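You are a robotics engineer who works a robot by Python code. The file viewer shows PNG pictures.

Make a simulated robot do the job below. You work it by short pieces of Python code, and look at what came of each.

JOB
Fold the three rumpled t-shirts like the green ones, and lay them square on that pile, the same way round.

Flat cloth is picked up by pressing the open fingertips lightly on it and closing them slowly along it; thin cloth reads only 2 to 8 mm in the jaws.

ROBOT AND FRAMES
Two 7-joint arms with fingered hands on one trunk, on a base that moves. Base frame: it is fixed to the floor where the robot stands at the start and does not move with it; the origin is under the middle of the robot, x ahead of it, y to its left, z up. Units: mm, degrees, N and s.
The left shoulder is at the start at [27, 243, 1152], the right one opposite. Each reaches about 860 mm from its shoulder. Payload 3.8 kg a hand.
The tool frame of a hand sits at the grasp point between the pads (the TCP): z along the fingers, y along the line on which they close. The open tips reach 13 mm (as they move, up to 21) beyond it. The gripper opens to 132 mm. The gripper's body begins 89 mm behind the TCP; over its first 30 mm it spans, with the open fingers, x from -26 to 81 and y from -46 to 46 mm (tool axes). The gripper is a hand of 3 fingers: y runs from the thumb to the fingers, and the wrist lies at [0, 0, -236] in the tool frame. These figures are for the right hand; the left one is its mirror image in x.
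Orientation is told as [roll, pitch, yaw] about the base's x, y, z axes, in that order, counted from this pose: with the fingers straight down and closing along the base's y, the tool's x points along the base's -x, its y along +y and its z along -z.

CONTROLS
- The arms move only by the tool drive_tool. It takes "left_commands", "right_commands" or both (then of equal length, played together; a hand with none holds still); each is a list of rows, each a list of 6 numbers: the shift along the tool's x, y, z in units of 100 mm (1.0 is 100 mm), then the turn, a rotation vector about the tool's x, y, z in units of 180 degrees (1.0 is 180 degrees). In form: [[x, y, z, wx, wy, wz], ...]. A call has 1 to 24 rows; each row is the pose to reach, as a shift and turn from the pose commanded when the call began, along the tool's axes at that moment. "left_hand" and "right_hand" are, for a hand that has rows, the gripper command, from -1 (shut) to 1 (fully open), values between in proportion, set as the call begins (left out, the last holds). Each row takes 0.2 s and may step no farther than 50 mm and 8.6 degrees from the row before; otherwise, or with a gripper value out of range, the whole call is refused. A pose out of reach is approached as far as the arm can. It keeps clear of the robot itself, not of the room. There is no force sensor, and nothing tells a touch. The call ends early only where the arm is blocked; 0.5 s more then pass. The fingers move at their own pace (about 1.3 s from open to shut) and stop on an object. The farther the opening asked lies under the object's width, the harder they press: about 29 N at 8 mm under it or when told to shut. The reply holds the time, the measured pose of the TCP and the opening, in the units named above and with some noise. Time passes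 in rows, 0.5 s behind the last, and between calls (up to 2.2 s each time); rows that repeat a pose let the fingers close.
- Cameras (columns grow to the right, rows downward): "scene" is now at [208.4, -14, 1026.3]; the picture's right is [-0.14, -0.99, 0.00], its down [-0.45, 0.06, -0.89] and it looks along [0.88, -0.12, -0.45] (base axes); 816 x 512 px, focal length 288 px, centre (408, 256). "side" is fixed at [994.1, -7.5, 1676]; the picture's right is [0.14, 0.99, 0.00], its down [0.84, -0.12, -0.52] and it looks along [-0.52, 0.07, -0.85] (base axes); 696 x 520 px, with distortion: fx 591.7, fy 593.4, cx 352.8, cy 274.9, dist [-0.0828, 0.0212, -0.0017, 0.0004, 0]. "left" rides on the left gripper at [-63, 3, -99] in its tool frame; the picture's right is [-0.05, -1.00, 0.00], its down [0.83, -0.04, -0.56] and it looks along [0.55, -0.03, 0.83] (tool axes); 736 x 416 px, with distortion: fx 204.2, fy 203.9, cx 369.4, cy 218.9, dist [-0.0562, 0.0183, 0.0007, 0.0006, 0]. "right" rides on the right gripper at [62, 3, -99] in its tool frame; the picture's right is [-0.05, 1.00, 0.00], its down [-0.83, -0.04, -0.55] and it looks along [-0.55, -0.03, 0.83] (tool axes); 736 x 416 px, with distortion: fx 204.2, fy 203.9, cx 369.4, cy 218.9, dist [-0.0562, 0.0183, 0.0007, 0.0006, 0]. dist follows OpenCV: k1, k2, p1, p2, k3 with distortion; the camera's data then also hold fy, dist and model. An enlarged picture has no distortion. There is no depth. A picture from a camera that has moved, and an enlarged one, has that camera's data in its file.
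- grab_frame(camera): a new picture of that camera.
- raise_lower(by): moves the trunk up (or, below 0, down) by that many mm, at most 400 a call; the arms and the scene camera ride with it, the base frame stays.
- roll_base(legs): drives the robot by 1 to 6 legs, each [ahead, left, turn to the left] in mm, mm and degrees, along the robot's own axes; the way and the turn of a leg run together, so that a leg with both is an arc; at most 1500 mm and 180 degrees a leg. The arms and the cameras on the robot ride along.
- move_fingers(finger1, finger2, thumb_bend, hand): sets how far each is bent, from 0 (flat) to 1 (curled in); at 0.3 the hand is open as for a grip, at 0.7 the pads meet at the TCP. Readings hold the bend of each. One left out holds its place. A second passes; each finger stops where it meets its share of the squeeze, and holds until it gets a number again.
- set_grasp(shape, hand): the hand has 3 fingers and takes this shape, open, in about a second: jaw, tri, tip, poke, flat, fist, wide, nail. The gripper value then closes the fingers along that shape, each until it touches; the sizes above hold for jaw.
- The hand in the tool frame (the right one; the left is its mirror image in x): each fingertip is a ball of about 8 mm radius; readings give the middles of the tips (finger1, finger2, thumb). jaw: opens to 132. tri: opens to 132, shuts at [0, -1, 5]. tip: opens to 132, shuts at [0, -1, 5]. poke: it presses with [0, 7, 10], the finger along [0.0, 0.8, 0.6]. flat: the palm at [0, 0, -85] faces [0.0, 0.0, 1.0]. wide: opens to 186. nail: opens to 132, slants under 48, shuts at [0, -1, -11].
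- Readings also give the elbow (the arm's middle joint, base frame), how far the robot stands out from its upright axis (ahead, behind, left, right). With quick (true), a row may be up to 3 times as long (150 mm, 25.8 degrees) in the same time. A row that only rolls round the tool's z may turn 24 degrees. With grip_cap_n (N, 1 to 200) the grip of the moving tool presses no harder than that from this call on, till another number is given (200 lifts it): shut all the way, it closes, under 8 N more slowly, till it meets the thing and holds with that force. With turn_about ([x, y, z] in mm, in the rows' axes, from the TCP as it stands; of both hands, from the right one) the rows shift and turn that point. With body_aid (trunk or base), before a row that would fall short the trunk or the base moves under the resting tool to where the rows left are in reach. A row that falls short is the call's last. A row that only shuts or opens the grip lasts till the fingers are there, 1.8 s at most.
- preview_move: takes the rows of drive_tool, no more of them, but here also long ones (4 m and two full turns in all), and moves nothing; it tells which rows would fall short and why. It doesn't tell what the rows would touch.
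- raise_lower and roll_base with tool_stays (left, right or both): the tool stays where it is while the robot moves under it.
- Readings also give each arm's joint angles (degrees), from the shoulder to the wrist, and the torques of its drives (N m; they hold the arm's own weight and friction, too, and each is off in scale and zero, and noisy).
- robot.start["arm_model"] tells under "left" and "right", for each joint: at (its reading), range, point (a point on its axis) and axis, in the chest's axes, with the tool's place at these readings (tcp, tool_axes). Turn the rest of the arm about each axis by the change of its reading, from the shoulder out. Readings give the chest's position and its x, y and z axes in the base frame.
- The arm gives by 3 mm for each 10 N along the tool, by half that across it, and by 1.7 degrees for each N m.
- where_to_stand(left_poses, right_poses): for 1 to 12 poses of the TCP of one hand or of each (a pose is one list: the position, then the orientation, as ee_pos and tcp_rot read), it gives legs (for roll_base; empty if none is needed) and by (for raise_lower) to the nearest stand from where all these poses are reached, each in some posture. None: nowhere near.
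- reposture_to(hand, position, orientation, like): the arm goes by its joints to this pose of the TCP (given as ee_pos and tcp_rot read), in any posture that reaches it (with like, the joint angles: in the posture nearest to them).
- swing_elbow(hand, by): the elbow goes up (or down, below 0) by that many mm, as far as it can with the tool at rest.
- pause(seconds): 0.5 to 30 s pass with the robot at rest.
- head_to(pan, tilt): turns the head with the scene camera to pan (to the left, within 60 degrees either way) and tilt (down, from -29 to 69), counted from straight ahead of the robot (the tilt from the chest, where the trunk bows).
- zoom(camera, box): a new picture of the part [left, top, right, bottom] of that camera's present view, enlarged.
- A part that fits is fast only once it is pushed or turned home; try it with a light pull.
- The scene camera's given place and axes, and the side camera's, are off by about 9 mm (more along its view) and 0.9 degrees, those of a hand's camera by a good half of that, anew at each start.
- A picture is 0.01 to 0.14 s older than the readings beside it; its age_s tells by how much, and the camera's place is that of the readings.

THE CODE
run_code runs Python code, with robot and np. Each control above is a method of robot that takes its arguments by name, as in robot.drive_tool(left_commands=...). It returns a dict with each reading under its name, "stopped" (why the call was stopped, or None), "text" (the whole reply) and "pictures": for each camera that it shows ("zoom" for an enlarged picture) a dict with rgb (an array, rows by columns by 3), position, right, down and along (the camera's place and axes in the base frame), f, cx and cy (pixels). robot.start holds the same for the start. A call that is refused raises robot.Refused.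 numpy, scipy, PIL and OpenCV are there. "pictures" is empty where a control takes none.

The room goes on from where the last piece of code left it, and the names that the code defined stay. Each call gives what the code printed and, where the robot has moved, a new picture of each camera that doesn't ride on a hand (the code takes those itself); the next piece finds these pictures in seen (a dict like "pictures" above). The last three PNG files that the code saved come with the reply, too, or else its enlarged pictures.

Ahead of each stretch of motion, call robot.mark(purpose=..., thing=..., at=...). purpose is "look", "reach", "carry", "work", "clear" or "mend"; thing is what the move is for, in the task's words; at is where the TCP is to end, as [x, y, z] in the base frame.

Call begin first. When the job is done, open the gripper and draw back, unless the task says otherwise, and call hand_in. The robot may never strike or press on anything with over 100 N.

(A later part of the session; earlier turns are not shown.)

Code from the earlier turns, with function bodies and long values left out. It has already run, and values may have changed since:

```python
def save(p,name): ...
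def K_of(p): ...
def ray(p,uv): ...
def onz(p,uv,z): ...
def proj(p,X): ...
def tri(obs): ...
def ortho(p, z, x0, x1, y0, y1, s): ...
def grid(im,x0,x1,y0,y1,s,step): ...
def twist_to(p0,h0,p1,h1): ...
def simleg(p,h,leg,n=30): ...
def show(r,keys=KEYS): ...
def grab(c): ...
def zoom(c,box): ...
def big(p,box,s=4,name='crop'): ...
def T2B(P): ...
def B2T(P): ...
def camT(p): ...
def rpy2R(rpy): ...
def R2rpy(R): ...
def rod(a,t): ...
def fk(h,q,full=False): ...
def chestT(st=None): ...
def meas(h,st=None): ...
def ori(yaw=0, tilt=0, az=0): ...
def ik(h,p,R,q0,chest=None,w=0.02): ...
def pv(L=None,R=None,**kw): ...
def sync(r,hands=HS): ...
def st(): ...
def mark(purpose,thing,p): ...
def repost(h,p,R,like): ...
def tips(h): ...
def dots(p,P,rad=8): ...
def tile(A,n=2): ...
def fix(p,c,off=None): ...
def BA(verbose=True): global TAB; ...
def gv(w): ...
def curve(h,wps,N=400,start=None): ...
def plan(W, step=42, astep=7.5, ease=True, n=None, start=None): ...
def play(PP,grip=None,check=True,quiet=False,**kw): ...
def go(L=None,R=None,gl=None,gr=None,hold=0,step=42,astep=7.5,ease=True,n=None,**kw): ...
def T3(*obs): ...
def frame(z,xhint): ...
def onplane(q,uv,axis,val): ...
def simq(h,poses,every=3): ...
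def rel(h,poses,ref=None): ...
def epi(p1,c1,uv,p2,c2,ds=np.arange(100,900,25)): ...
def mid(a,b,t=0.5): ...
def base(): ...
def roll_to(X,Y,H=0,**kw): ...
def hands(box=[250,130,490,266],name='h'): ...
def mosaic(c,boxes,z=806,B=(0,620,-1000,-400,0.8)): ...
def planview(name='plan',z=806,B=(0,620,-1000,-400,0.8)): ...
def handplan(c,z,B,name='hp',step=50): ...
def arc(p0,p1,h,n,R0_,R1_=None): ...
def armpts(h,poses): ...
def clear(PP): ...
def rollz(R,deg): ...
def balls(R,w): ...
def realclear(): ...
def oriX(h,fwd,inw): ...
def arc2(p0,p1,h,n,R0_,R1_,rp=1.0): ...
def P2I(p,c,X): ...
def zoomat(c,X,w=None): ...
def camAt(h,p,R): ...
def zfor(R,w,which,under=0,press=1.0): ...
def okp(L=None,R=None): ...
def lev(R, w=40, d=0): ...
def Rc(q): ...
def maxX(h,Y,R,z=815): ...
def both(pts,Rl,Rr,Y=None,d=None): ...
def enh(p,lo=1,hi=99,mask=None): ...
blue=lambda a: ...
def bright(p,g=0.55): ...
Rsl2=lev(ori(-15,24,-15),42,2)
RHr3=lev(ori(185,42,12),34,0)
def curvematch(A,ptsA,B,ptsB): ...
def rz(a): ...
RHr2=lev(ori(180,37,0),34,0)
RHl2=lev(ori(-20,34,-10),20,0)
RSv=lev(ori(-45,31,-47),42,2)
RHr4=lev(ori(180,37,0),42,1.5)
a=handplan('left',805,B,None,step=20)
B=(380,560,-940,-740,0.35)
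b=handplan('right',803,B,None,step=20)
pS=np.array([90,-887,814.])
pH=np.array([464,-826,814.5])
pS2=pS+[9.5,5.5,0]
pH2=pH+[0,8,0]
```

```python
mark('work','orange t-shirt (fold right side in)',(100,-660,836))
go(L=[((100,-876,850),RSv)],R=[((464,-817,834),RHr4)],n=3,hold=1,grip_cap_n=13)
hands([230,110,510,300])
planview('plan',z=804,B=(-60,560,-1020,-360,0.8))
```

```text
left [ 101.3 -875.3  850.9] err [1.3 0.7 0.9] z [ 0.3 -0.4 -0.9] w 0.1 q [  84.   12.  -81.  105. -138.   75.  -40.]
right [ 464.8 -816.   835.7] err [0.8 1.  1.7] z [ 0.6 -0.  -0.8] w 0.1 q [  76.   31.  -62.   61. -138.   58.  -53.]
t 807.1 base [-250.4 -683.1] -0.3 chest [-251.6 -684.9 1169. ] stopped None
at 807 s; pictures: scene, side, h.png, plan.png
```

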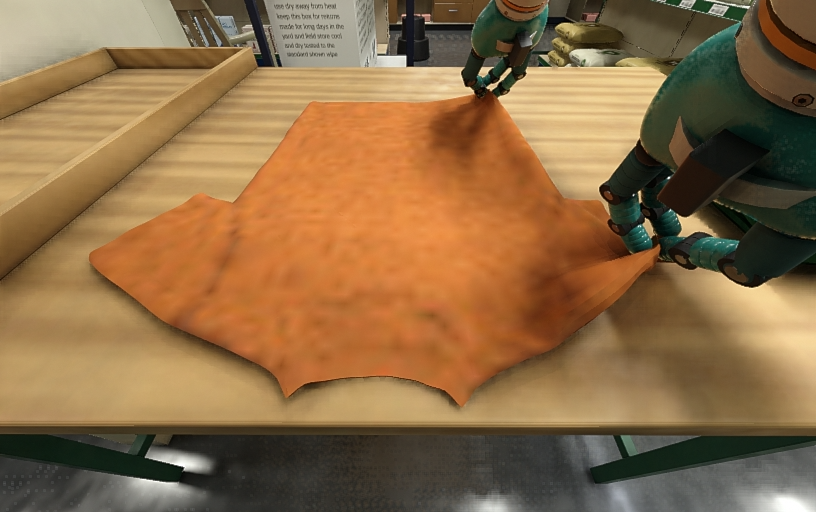

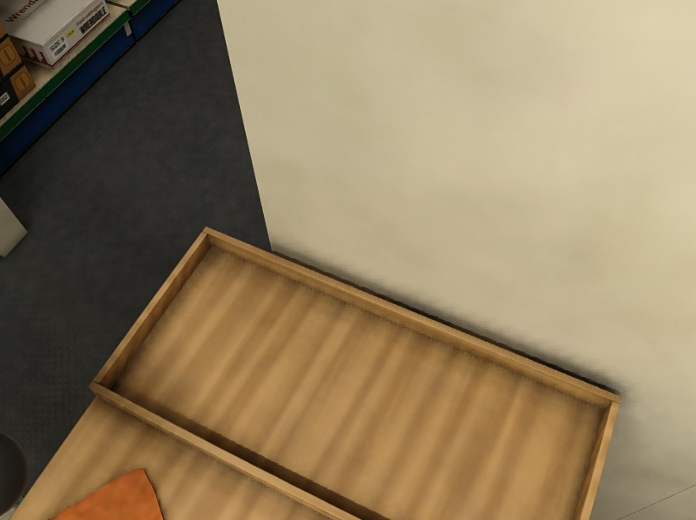

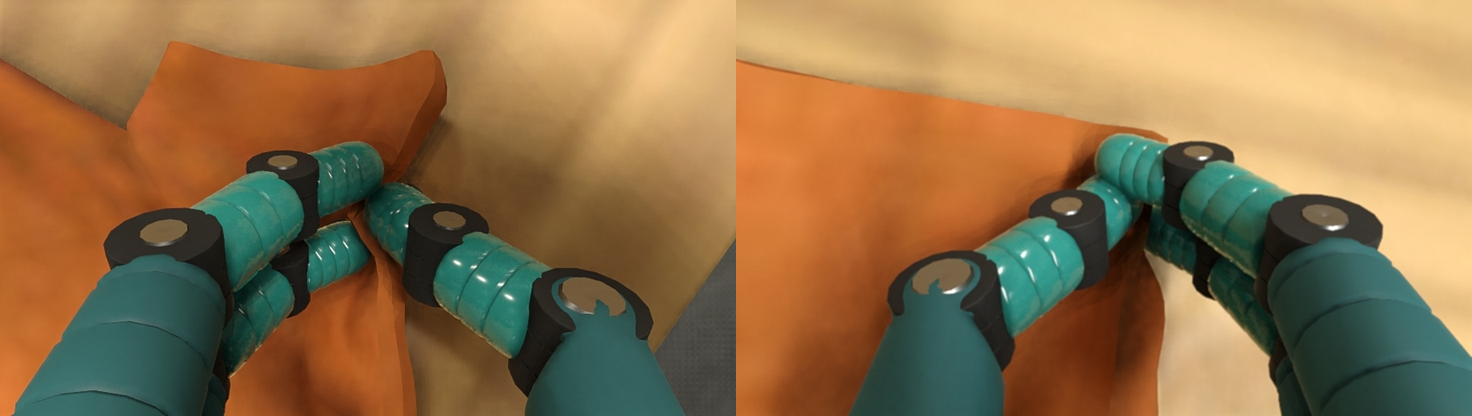

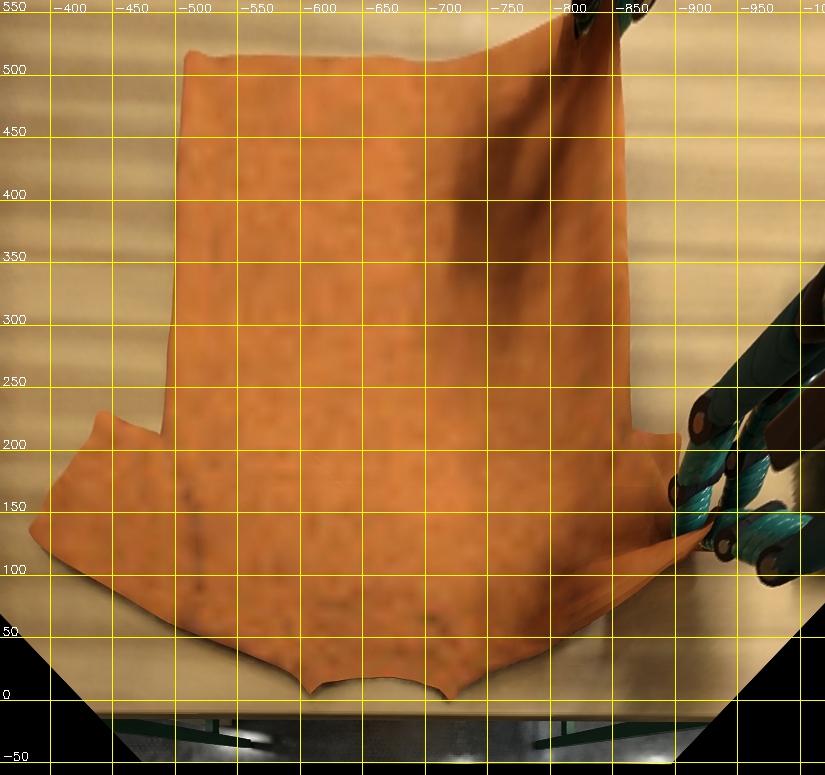

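```python
n=11
def garc(p0,p1,zap,n,R0_,R1_,a0):
    out=[];p0=np.array(p0,float);p1=np.array(p1,float)
    for t in np.linspace(0,1,n+1)[1:]:
        a=a0+(np.pi-a0)*t;u=(1-np.cos(a))/2;p=p0+(p1-p0)*u;zb=p[2];p[2]=zb+(zap-(p0[2]+p1[2])/2)*np.sin(a);out.append((p,mid(R0_,R1_,t)))
    return out
AL=garc((100,-881,818),(103,-658,838),921,n,RSv,Rsl2,0.33)
AR=garc((464,-818,818),(464,-756,831),853,n,RHr4,RHr3,0.55)
print([a[0].round() for a in AL]);print([a[0].round() for a in AR])
PP={'left':AL+[AL[-1]],'right':AR+[AR[-1]]};clear(PP)
play(PP)
planview('plan',z=810,B=(-60,560,-1020,-360,0.8))
B=(380,560,-880,-680,0.35);b=handplan('right',812,B,None,step=20)
B=(0,260,-820,-520,0.505);a=handplan('left',812,B,None,step=20)
h_=min(a.shape[0],b.shape[0]);save({'rgb':np.hstack([a[:h_],b[:h_]])},'hp')
```

```text
[array([ 100., -862.,  871.]), array([ 101., -844.,  891.]), array([ 101., -820.,  906.]), array([ 101., -794.,  917.]), array([ 102., -765.,  921.]), array([ 102., -737.,  920.]), array([ 102., -711.,  913.]), array([ 103., -689.,  900.]), array([ 103., -672.,  882.]), array([ 103., -662.,  861.]), array([ 103., -658.,  838.])]
[array([ 464., -809.,  840.]), array([ 464., -803.,  845.]), array([ 464., -797.,  850.]), array([ 464., -789.,  852.]), array([ 464., -782.,  854.]), array([ 464., -775.,  853.]), array([ 464., -769.,  851.]), array([ 464., -763.,  848.]), array([ 464., -759.,  843.]), array([ 464., -757.,  837.]), array([ 464., -756.,  831.])]
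arm axis distance [112, 113, 122, 134, 150, 166, 181, 194, 204, 213, 219, 219]
left [ 103.5 -657.7  840.5] err [0.5 0.3 2.5] z [ 0.4 -0.1 -0.9] w 0.1 q [  74.   38.  -78.  131. -139.   92.  -16.]
right [ 464.6 -755.8  832.7] err [0.6 0.2 1.7] z [ 0.7  0.1 -0.7] w 0.1 q [  76.   28.  -64.   61. -140.   50.  -57.]
t 810.3 base [-250.4 -683.1] -0.3 chest [-251.6 -684.9 1169. ] stopped None
at 810 s; pictures: scene, side, plan.png, hp.png
```

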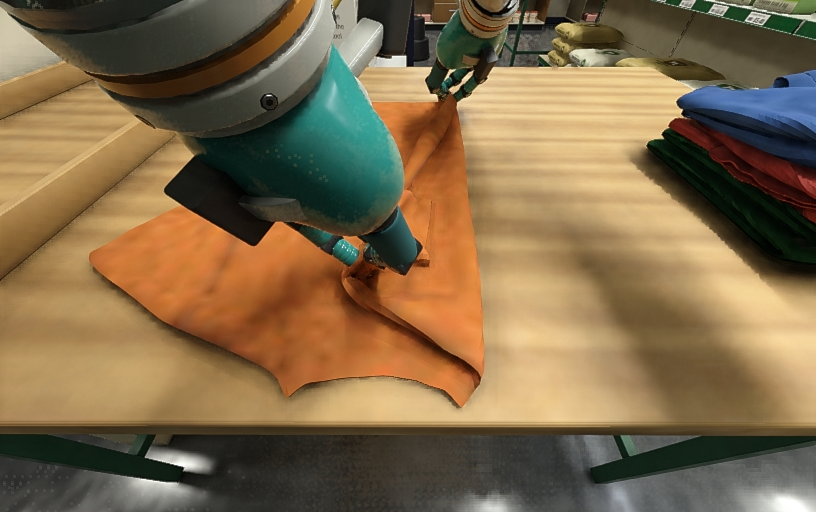

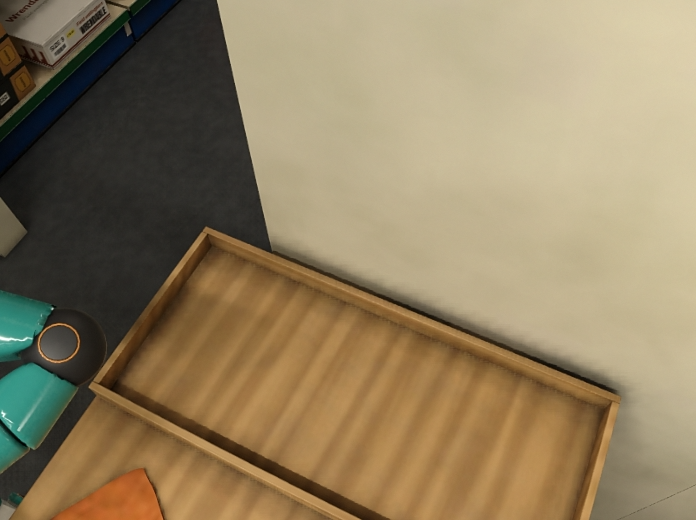

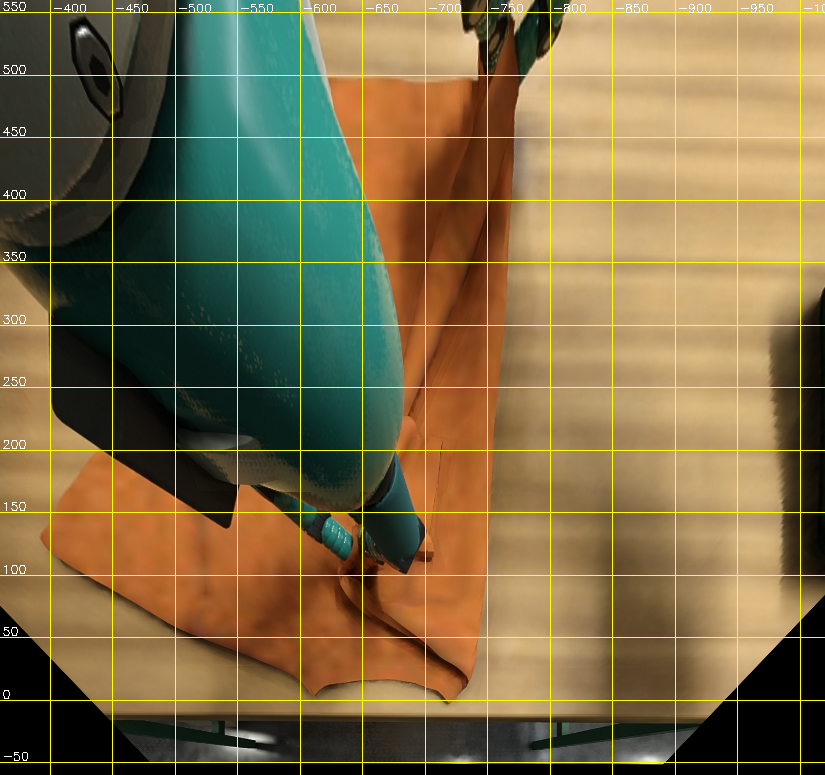

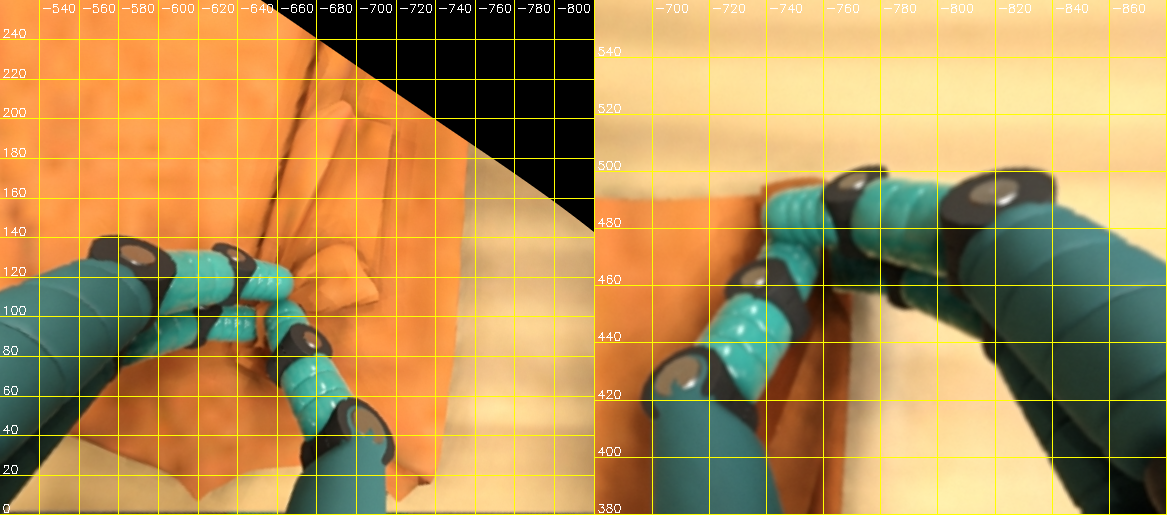

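```python
def yawed(a): return rollz(Rsl2,-a)
print([(a,np.degrees(np.arctan2(yawed(a)[1,1],yawed(a)[0,1])).round()) for a in (0,45,90)])
mark('mend','orange t-shirt (right sleeve)',(105,-664,842))
WL=[((103,-700,885),yawed(20)),((102,-758,902),yawed(52)),((103,-735,897),yawed(80))]
go(L=WL,step=24,astep=8,hold=1)
a=grab('left');save(a,'hl')
```

```text
[(0, np.float64(58.0)), (45, np.float64(100.0)), (90, np.float64(145.0))]
left [ 101.9 -734.7  897.5] err [-1.1  0.3  0.5] z [ 0.4 -0.1 -0.9] w 0.1 q [  83.   24.  -73.  123. -129.  100.   67.]
right [ 464.  -755.2  831.8] err [0.  0.8 0.8] z [ 0.7  0.1 -0.7] w 0.1 q [  76.   28.  -64.   62. -140.   50.  -57.]
t 813.2 base [-250.4 -683.2] -0.3 chest [-251.3 -685.  1168.6] stopped None
at 814 s; pictures: scene, side, hl.png
```

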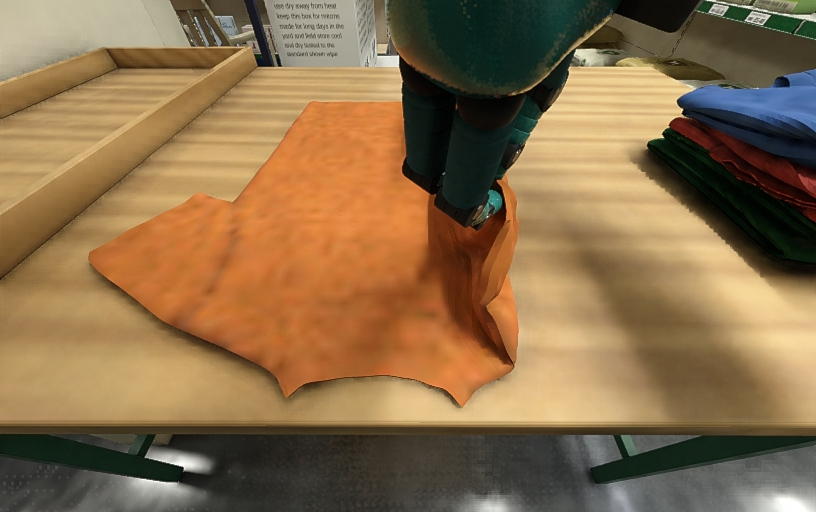

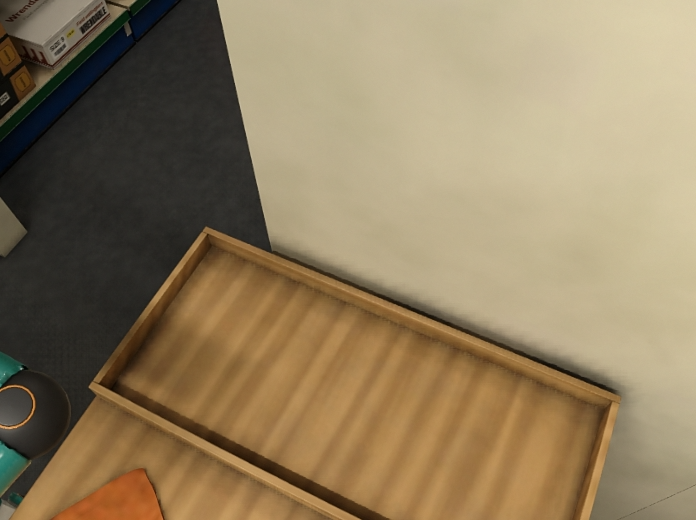

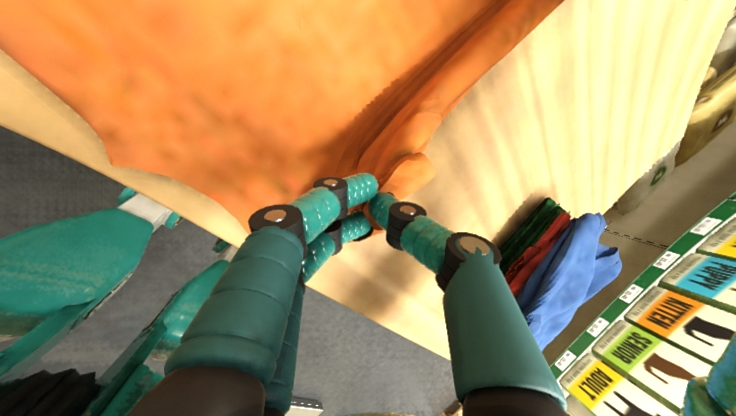

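```python
zl=zoom('left',[290,60,520,260]);save(zl,'zl')
za=zoom('scene',[380,150,580,410]);save({'rgb':bright(za) if not isinstance(bright(za),dict) else bright(za)['rgb']},'za')
B=(0,300,-880,-620,0.5);a=handplan('left',850,B,'hp',step=20)
```

```text
at 814 s; pictures: zl.png, za.png, hp.png
```

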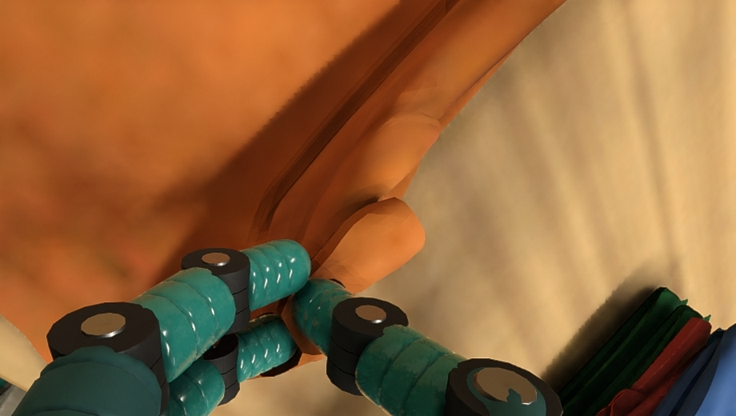

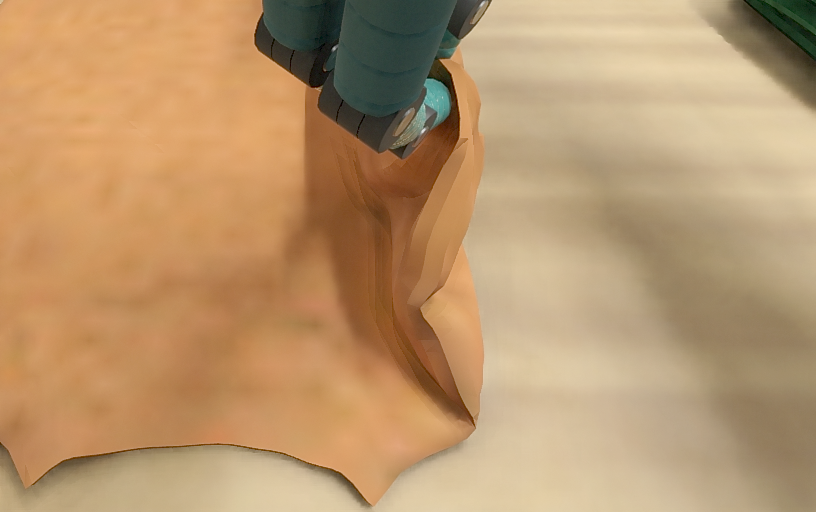

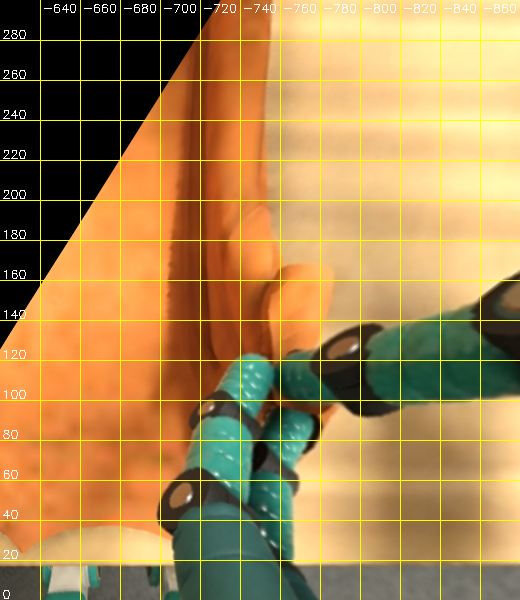

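```python
mark('work','orange t-shirt (fold right side in)',(106,-660,842))
go(L=[((103,-695,878),yawed(95)),((105,-668,858),yawed(105)),((107,-657,842),yawed(110))],step=20,astep=8,hold=1)
zl=zoom('left',[230,20,530,280]);save(zl,'zl')
B=(0,300,-820,-540,0.5);a=handplan('left',818,B,'hp',step=20)
```

```text
left [ 108.3 -655.4  843.3] err [1.3 1.6 1.3] z [ 0.4 -0.1 -0.9] w 0.1 q [  68.   37.  -72.  131. -140.   97.   88.]
right [ 464.  -755.2  831.5] err [-0.   0.8  0.5] z [ 0.7  0.1 -0.7] w 0.1 q [  76.   28.  -64.   62. -140.   50.  -57.]
t 815.5 base [-250.4 -683.2] -0.3 chest [-251.6 -684.9 1169. ] stopped None
at 816 s; pictures: scene, side, zl.png, hp.png
```

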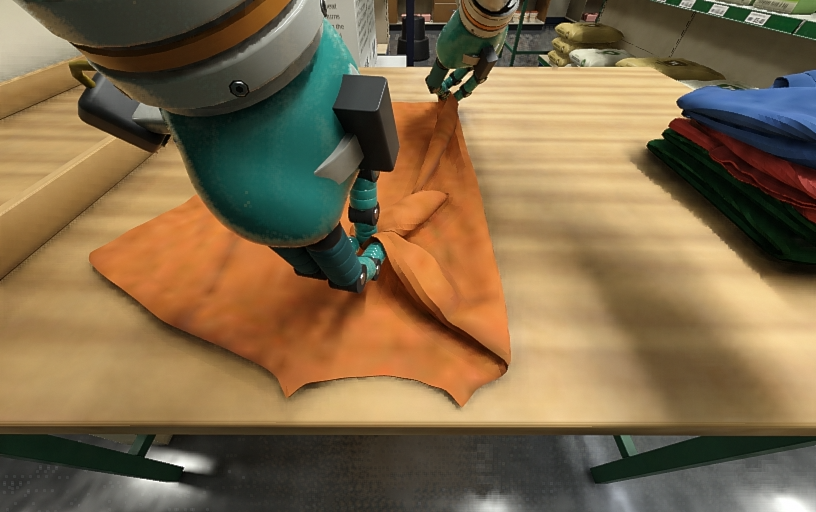

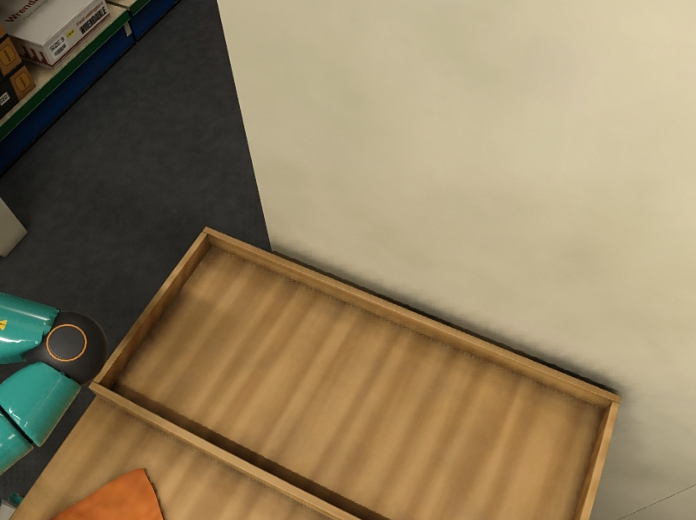

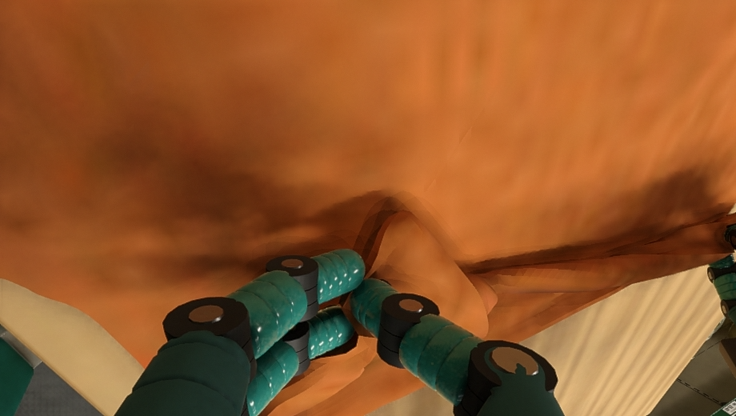

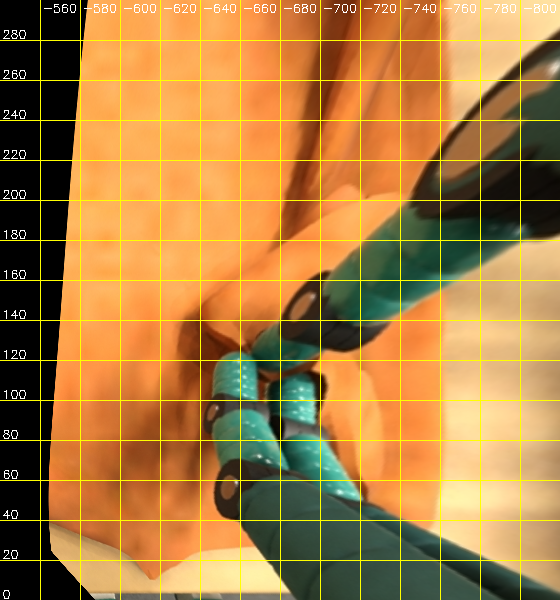

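```python
mark('clear','orange t-shirt',(105,-630,905))
Ry=yawed(110)
go(L=[((104,-650,845),Ry)],R=[((464,-741,831),RHr3)],gl=28,gr=28,n=3,quiet=True)
go(L=[((103,-636,858),Ry),((103,-625,882),Ry),((112,-615,915),yawed(95))],R=[((464,-718,836),RHr3),((462,-706,858),RHr3),((452,-712,895),RHr3)],step=20,hold=1)
B=(0,520,-820,-540,0.6);a=handplan('left',818,B,None,step=20);b=handplan('right',812,B,None,step=20);save({'rgb':np.hstack([a,b])},'hp')
zl=zoom('left',[230,20,630,300]);save(zl,'zl')
```

```text
left [ 111.3 -614.4  917. ] err [-0.7  0.6  2. ] z [ 0.4 -0.1 -0.9] w 28.3 q [  75.   47.  -65.  139. -126.   97.   74.]
right [ 452.3 -712.2  895.2] err [ 0.3 -0.2  0.2] z [ 0.7  0.1 -0.7] w 27.6 q [  81.   27.  -62.   67. -140.   60.  -54.]
t 819.1 base [-250.4 -683.1] -0.3 chest [-252.1 -684.9 1169.2] stopped None
at 819 s; pictures: scene, side, hp.png, zl.png
```

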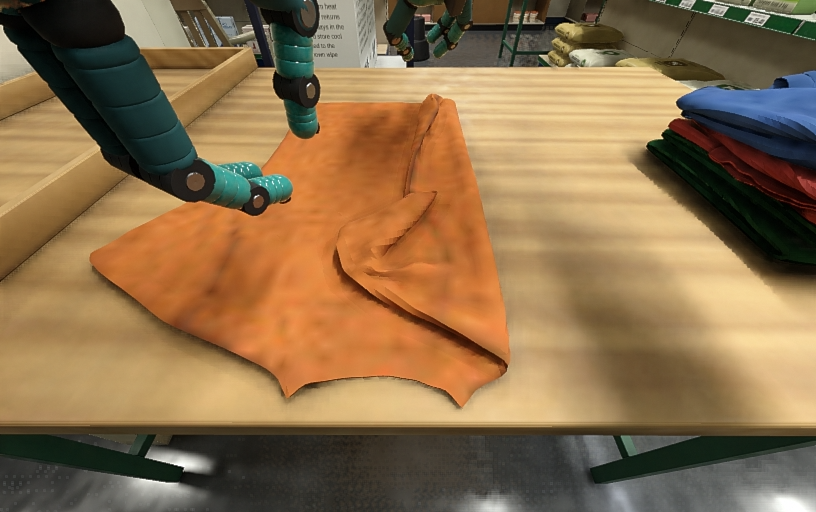

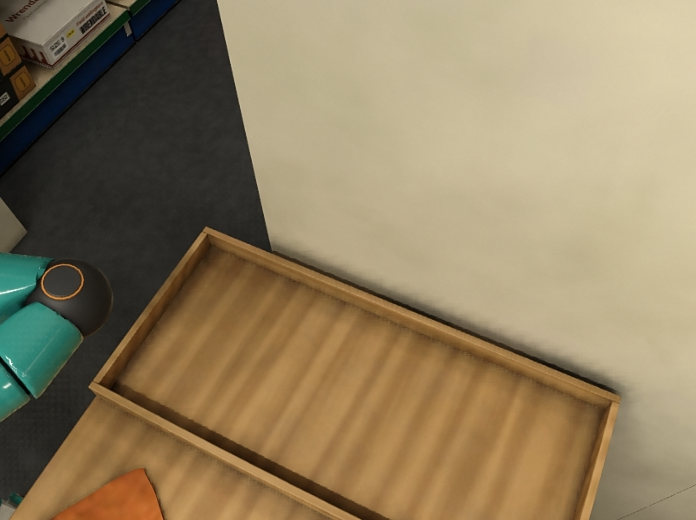

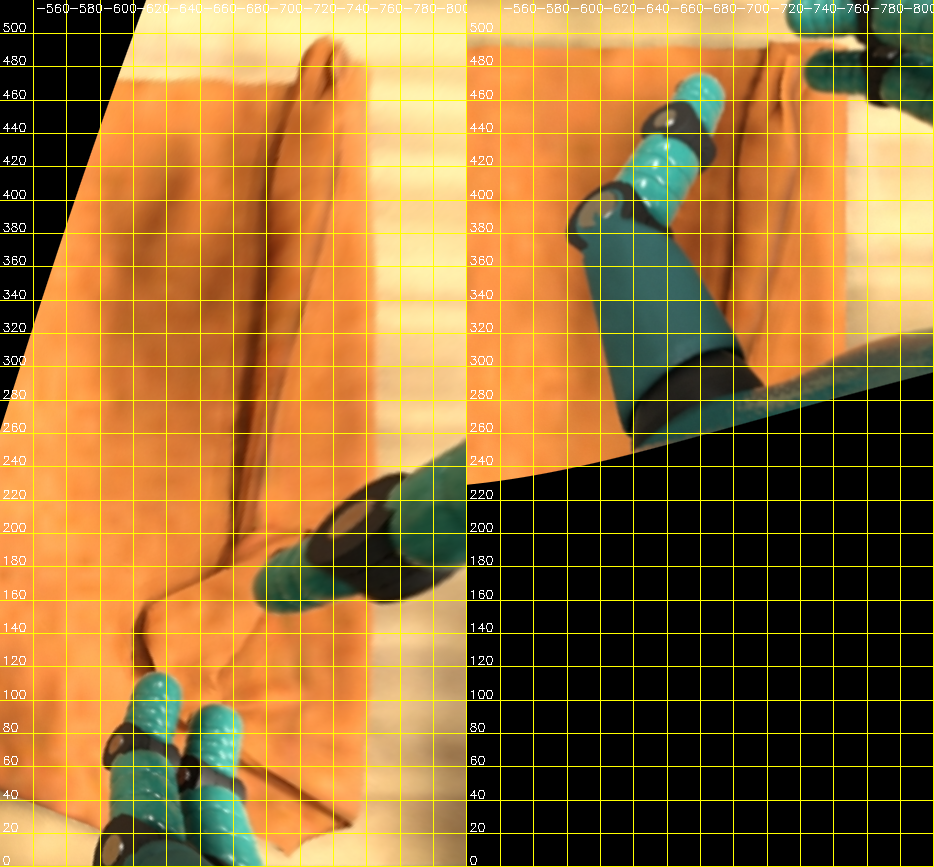

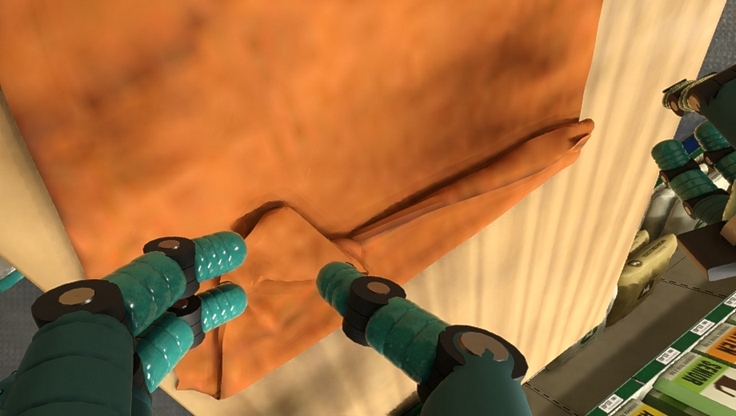

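```python
za=zoom('scene',[320,170,520,330]);save(za,'za')
zb=zoom('scene',[370,80,510,200]);save(zb,'zb')
zr=zoom('right',[300,170,470,330]);save(zr,'zr')
```

```text
at 819 s; pictures: za.png, zb.png, zr.png
```

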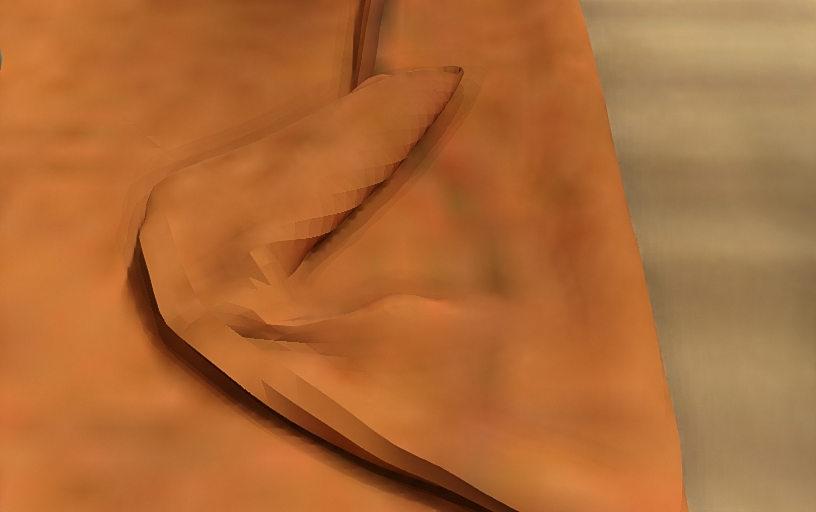

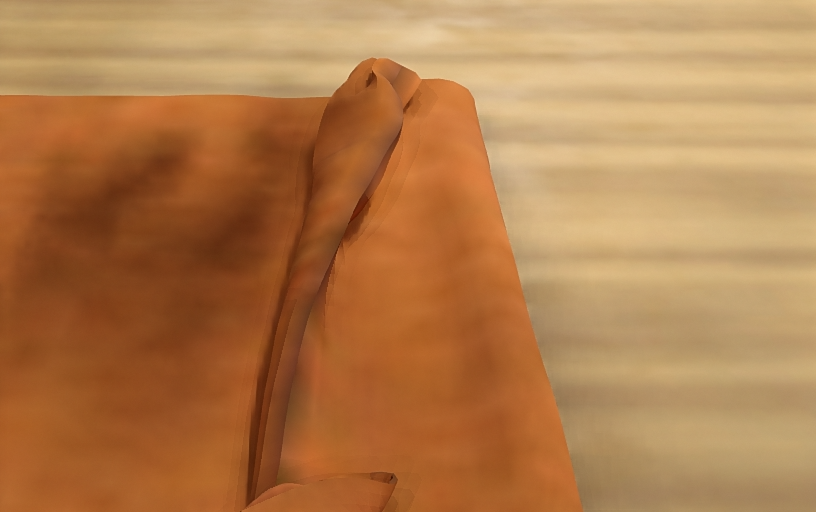

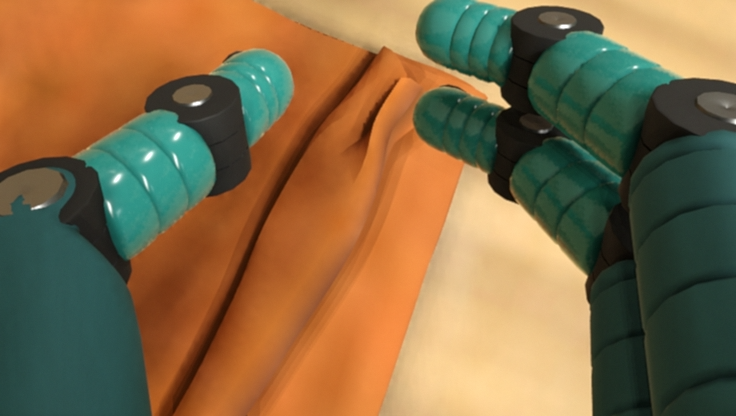

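```python
zl=zoom('left',[300,120,480,260]);save(zl,'zl')
print('tip',T3((za,'scene',(460,68)),(grab('left'),'left',(230+368*400/736,20+14+272*400/736))))
for uv in [(460,68),(380,75),(150,190),(290,275),(380,190),(128,275),(165,345),(400,295)]:
    print(uv,onz(fix(za,'scene'),uv,815).round(),onz(fix(za,'scene'),uv,825).round())
print('hem',T3((zb,'scene',(375,58)),(zr,'right',(385,48))),T3((zb,'scene',(470,92)),(zr,'right',(487,100))))
curvematch((zr,'right'),[(415,160),(390,235),(340,305),(270,400)],(zb,'scene'),[(420,82),(403,125),(375,180),(345,240),(320,290),(295,360)])
curvematch((zr,'right'),[(330,120),(285,180),(245,270),(200,360)],(zb,'scene'),[(350,72),(332,97),(316,150),(312,200),(290,280),(270,360)])
curvematch((zr,'right'),[(470,160),(430,270),(390,390)],(zb,'scene'),[(472,95),(490,160),(520,280),(550,390),(580,500)])
print(tips('left'),tips('right'))
```

```text
tip (array([ 223. , -715.8,  803.6]), [20.9, 5.5])
(460, 68) [ 217. -719.  815.] [ 203. -717.  825.]
(380, 75) [ 213. -691.  815.] [ 199. -691.  825.]
(150, 190) [ 155. -621.  815.] [ 144. -624.  825.]
(290, 275) [ 119. -665.  815.] [ 110. -666.  825.]
(380, 190) [ 154. -691.  815.] [ 143. -690.  825.]
(128, 275) [ 120. -620.  815.] [ 111. -624.  825.]
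(165, 345) [  95. -634.  815.] [  87. -637.  825.]
(400, 295) [ 112. -696.  815.] [ 103. -695.  825.]
hem (array([ 490.3, -725.6,  825.2]), [11.8, 12.6]) (array([ 490.7, -769.9,  812.2]), [1.4, 1.5])
(415, 160) [ 454.2 -745.   828.1] 0.2 0.05
(390, 235) [ 425.7 -742.3  838.7] 1.0 0.0
(340, 305) [ 398.5 -734.9  836.2] 0.1 0.85
(270, 400) [ 362.8 -724.1  833.6] 0.4 1.81
(330, 120) [ 457.7 -711.3  820.9] 0.2 1.08
(285, 180) [ 431.5 -704.4  801.4] 0.0 2.61
(245, 270) [ 394.4 -702.2  808.1] 0.0 3.07
(200, 360) [ 360.6 -698.6  813.3] 0.0 3.42
(470, 160) [ 463.1 -767.2  820.9] 0.1 0.0
(430, 270) [ 419.5 -760.3  836.3] 1.0 0.0
(390, 390) [ 379.7 -758.6  840.1] 0.0 0.5
[[ 101.5 -594.3  903.8]
 [  90.6 -616.1  902.4]
 [ 131.7 -624.4  922.2]] [[ 471.  -726.1  902.6]
 [ 455.7 -735.9  887.6]
 [ 446.6 -690.6  888.3]]
at 819 s; pictures: zl.png
```

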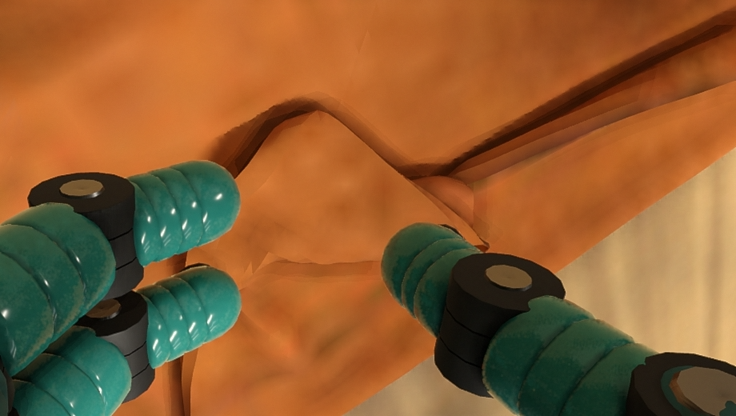

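```python
RbL=lev(ori(-15,24,-10),28,10);RbR=lev(ori(180,40,8),28,-11)
bl_=balls(RbL,28);br_=balls(RbR,28);print(bl_,br_)
thp=[(183,-731,850),(184,-729,824),(197,-690,823),(208,-650,820.5),(216,-612,818),(222,-596,850)]
fip=[(452,-764,852),(452,-763,826),(452,-738,824),(452,-712,821),(452,-684,819),(446,-672,852)]
WL=[(np.array(p)-bl_[2],RbL) for p in thp];WR=[(np.array(p)-br_[1],RbR) for p in fip]
mark('mend','orange t-shirt (smooth the folded side)',WL[4][0])
PP=plan({'left':WL,'right':WR},step=20);clear(PP)
go(L=WL[:2],R=WR[:2],step=34,quiet=True)
go(L=WL[2:],R=WR[2:],step=17,hold=1)
za=zoom('scene',[300,80,560,330]);save(za,'za')
B=(0,520,-820,-540,0.6);a=handplan('left',815,B,None,step=20);b=handplan('right',812,B,None,step=20);save({'rgb':np.hstack([a,b])},'hp')
```

```text
[[ 10.7  23.1  -2.6]
 [ 24.6   4.9   4.9]
 [-14.8 -15.3  -9.7]] [[ 14.  -21.2   2.6]
 [ -4.4 -21.7 -12.7]
 [  0.9  23.3  -1.8]]
arm axis distance [260, 247, 232, 213, 195, 178, 163, 150, 139, 128, 120, 113, 110, 109, 111, 113, 114, 115, 113, 113, 114, 115, 116, 114, 111, 109]
left [ 236.7 -580.6  859.7] err [-0.   0.1  0. ] z [ 0.4 -0.1 -0.9] w 28.4 q [  93.   54.  -92.  115. -122.   64.  -48.]
right [ 450.7 -650.1  867.6] err [0.2 0.2 2.9] z [ 0.6  0.1 -0.8] w 27.6 q [  82.   13.  -60.   52. -145.   60.  -33.]
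t 825.5 base [-250.4 -683.1] -0.3 chest [-251.6 -684.8 1168.9] stopped None
at 826 s; pictures: scene, side, za.png, hp.png
```

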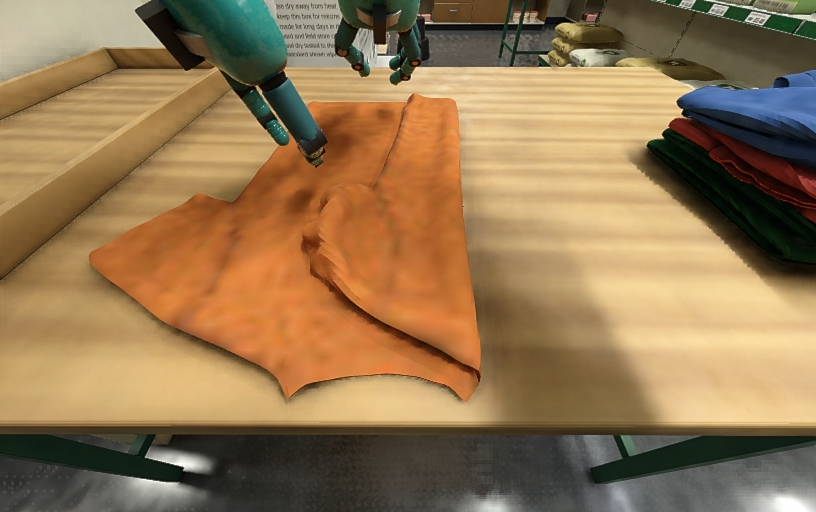

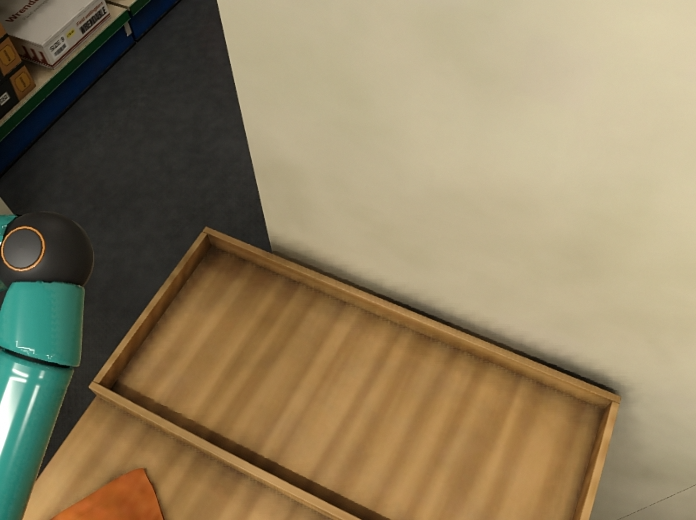

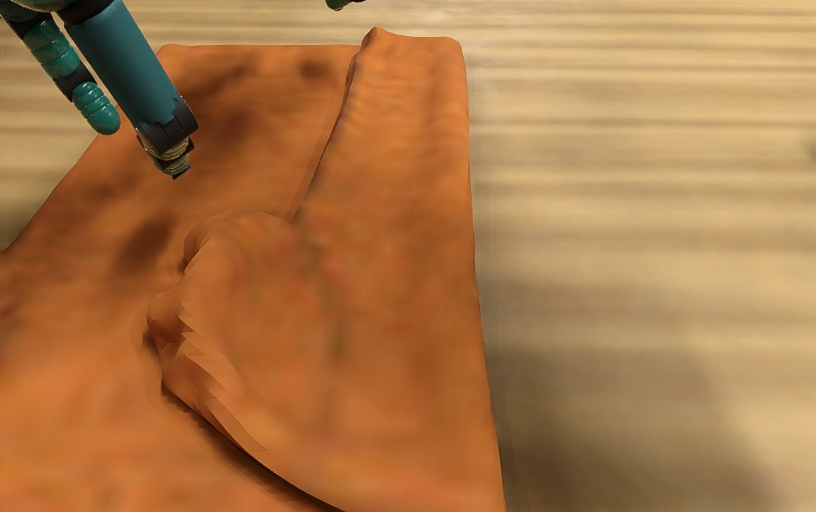

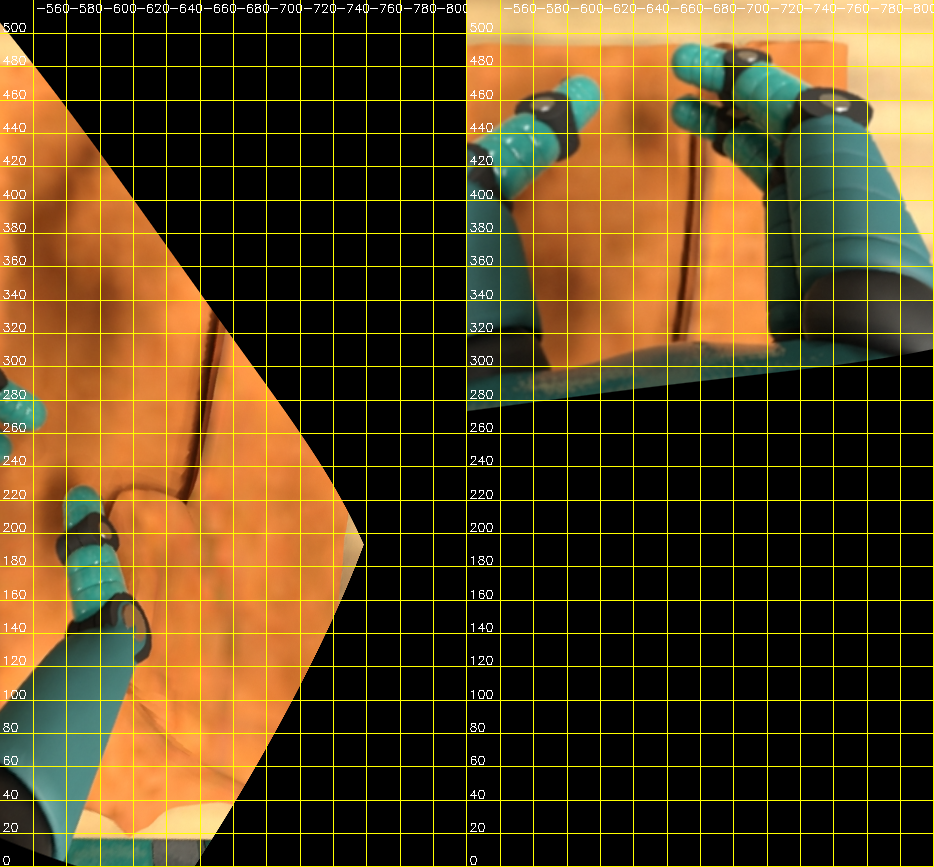

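```python
planview('plan',z=810,B=(-40,540,-860,-360,0.65))
za=zoom('scene',[270,170,510,410]);save(za,'za')
zl=zoom('left',[330,170,570,400]);save(zl,'zl')
```

```text
at 826 s; pictures: plan.png, za.png, zl.png
```

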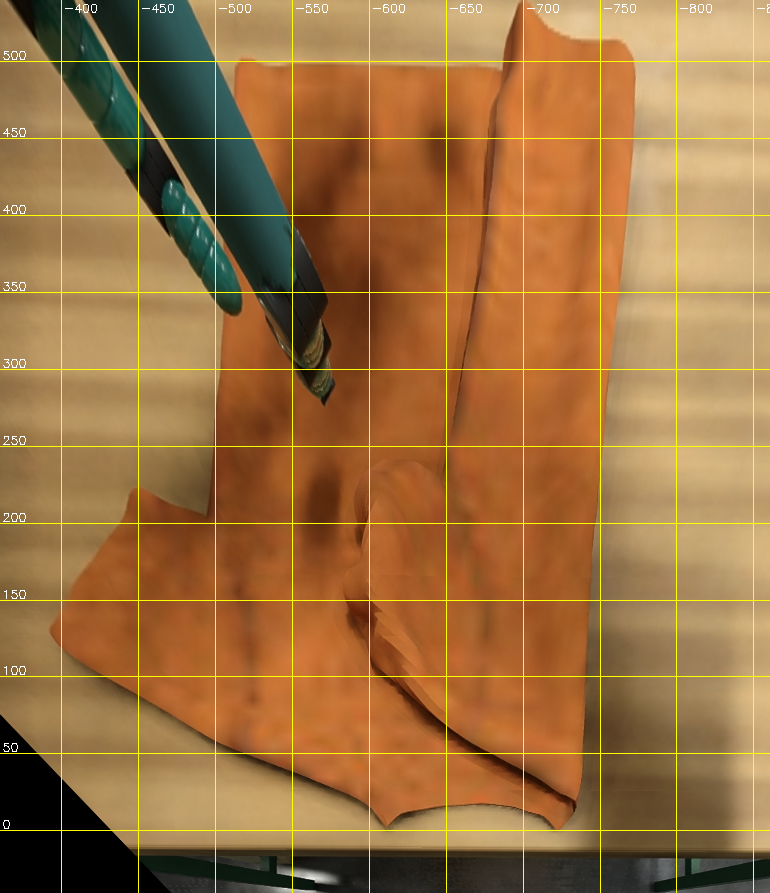

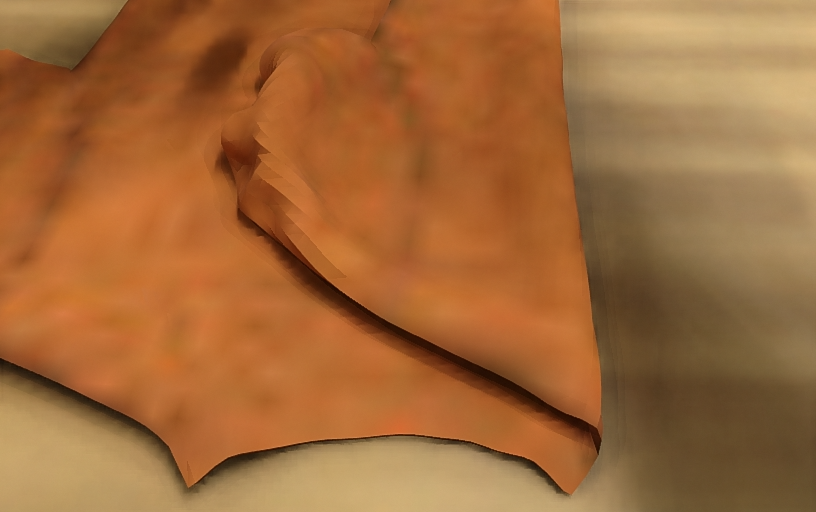

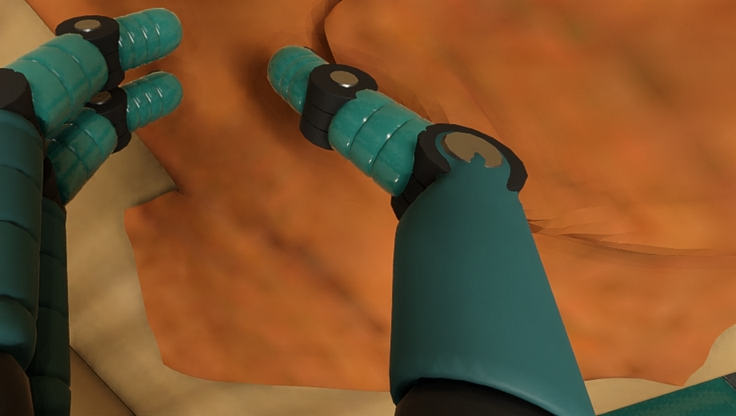

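```python
RdR=lev(ori(180,10,-60),28,-10);bd=balls(RdR,28);print(bd,RdR[:,2])
RhL=lev(ori(0,37,0),42,1.5);print(balls(RhL,42))
fm=bd[:2].mean(0);fm[2]=bd[:2,2].min()
p0=np.array([112,-690,816.5])-fm
mark('mend','orange t-shirt (right crease)',p0+[0,-46,0])
WR=[((330,-690,890),mid(RbR,RdR,0.35)),((170,-680,875),mid(RbR,RdR,0.85)),(p0+[0,2,22],RdR),(p0,RdR)]
WL=[((300,-555,880),mid(RbL,RhL,0.35)),((400,-535,875),mid(RbL,RhL,0.8)),((450,-532,858),RhL),((462,-532,845),RhL)]
PP=plan({'left':WL,'right':WR});clear(PP)
go(L=WL,R=WR,gl=42,hold=1)
print(tips('right'))
go(R=[(p0+[-1,-24,0],RdR)],n=3,hold=1,quiet=True)
planview('plan',z=810,B=(-40,540,-860,-360,0.65))
zr=zoom('right',[200,60,540,330]);save(zr,'zr')
```

```text
[[ -2.5 -25.4  -1.4]
 [-22.  -11.9  -5.2]
 [ 13.6  18.1  -5.6]] [ 0.1 -0.2 -1. ]
[[ -0.3  31.1  -6.5]
 [ 18.3  24.9   7.5]
 [ -3.8 -29.   -7.9]]
arm axis distance [101, 90, 91, 107, 128, 145, 165, 197, 212, 217]
left [ 462.6 -531.   845.9] err [0.6 1.  0.9] z [ 0.6  0.  -0.8] w 41.7 q [  88.   40.  -87.   66. -124.   48.  -42.]
right [ 124.3 -667.2  823.2] err [0.  4.2 1.5] z [ 0.1 -0.1 -1. ] w 27.6 q [  84.   22.  -78.  100. -112.   96.   40.]
t 828.1 base [-250.4 -683.1] -0.3 chest [-250.9 -684.4 1167.8] stopped None
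[[ 122.2 -691.5  821.8]
 [ 102.6 -679.   818.2]
 [ 138.  -649.2  817.3]]
at 829 s; pictures: scene, side, plan.png, zr.png
```

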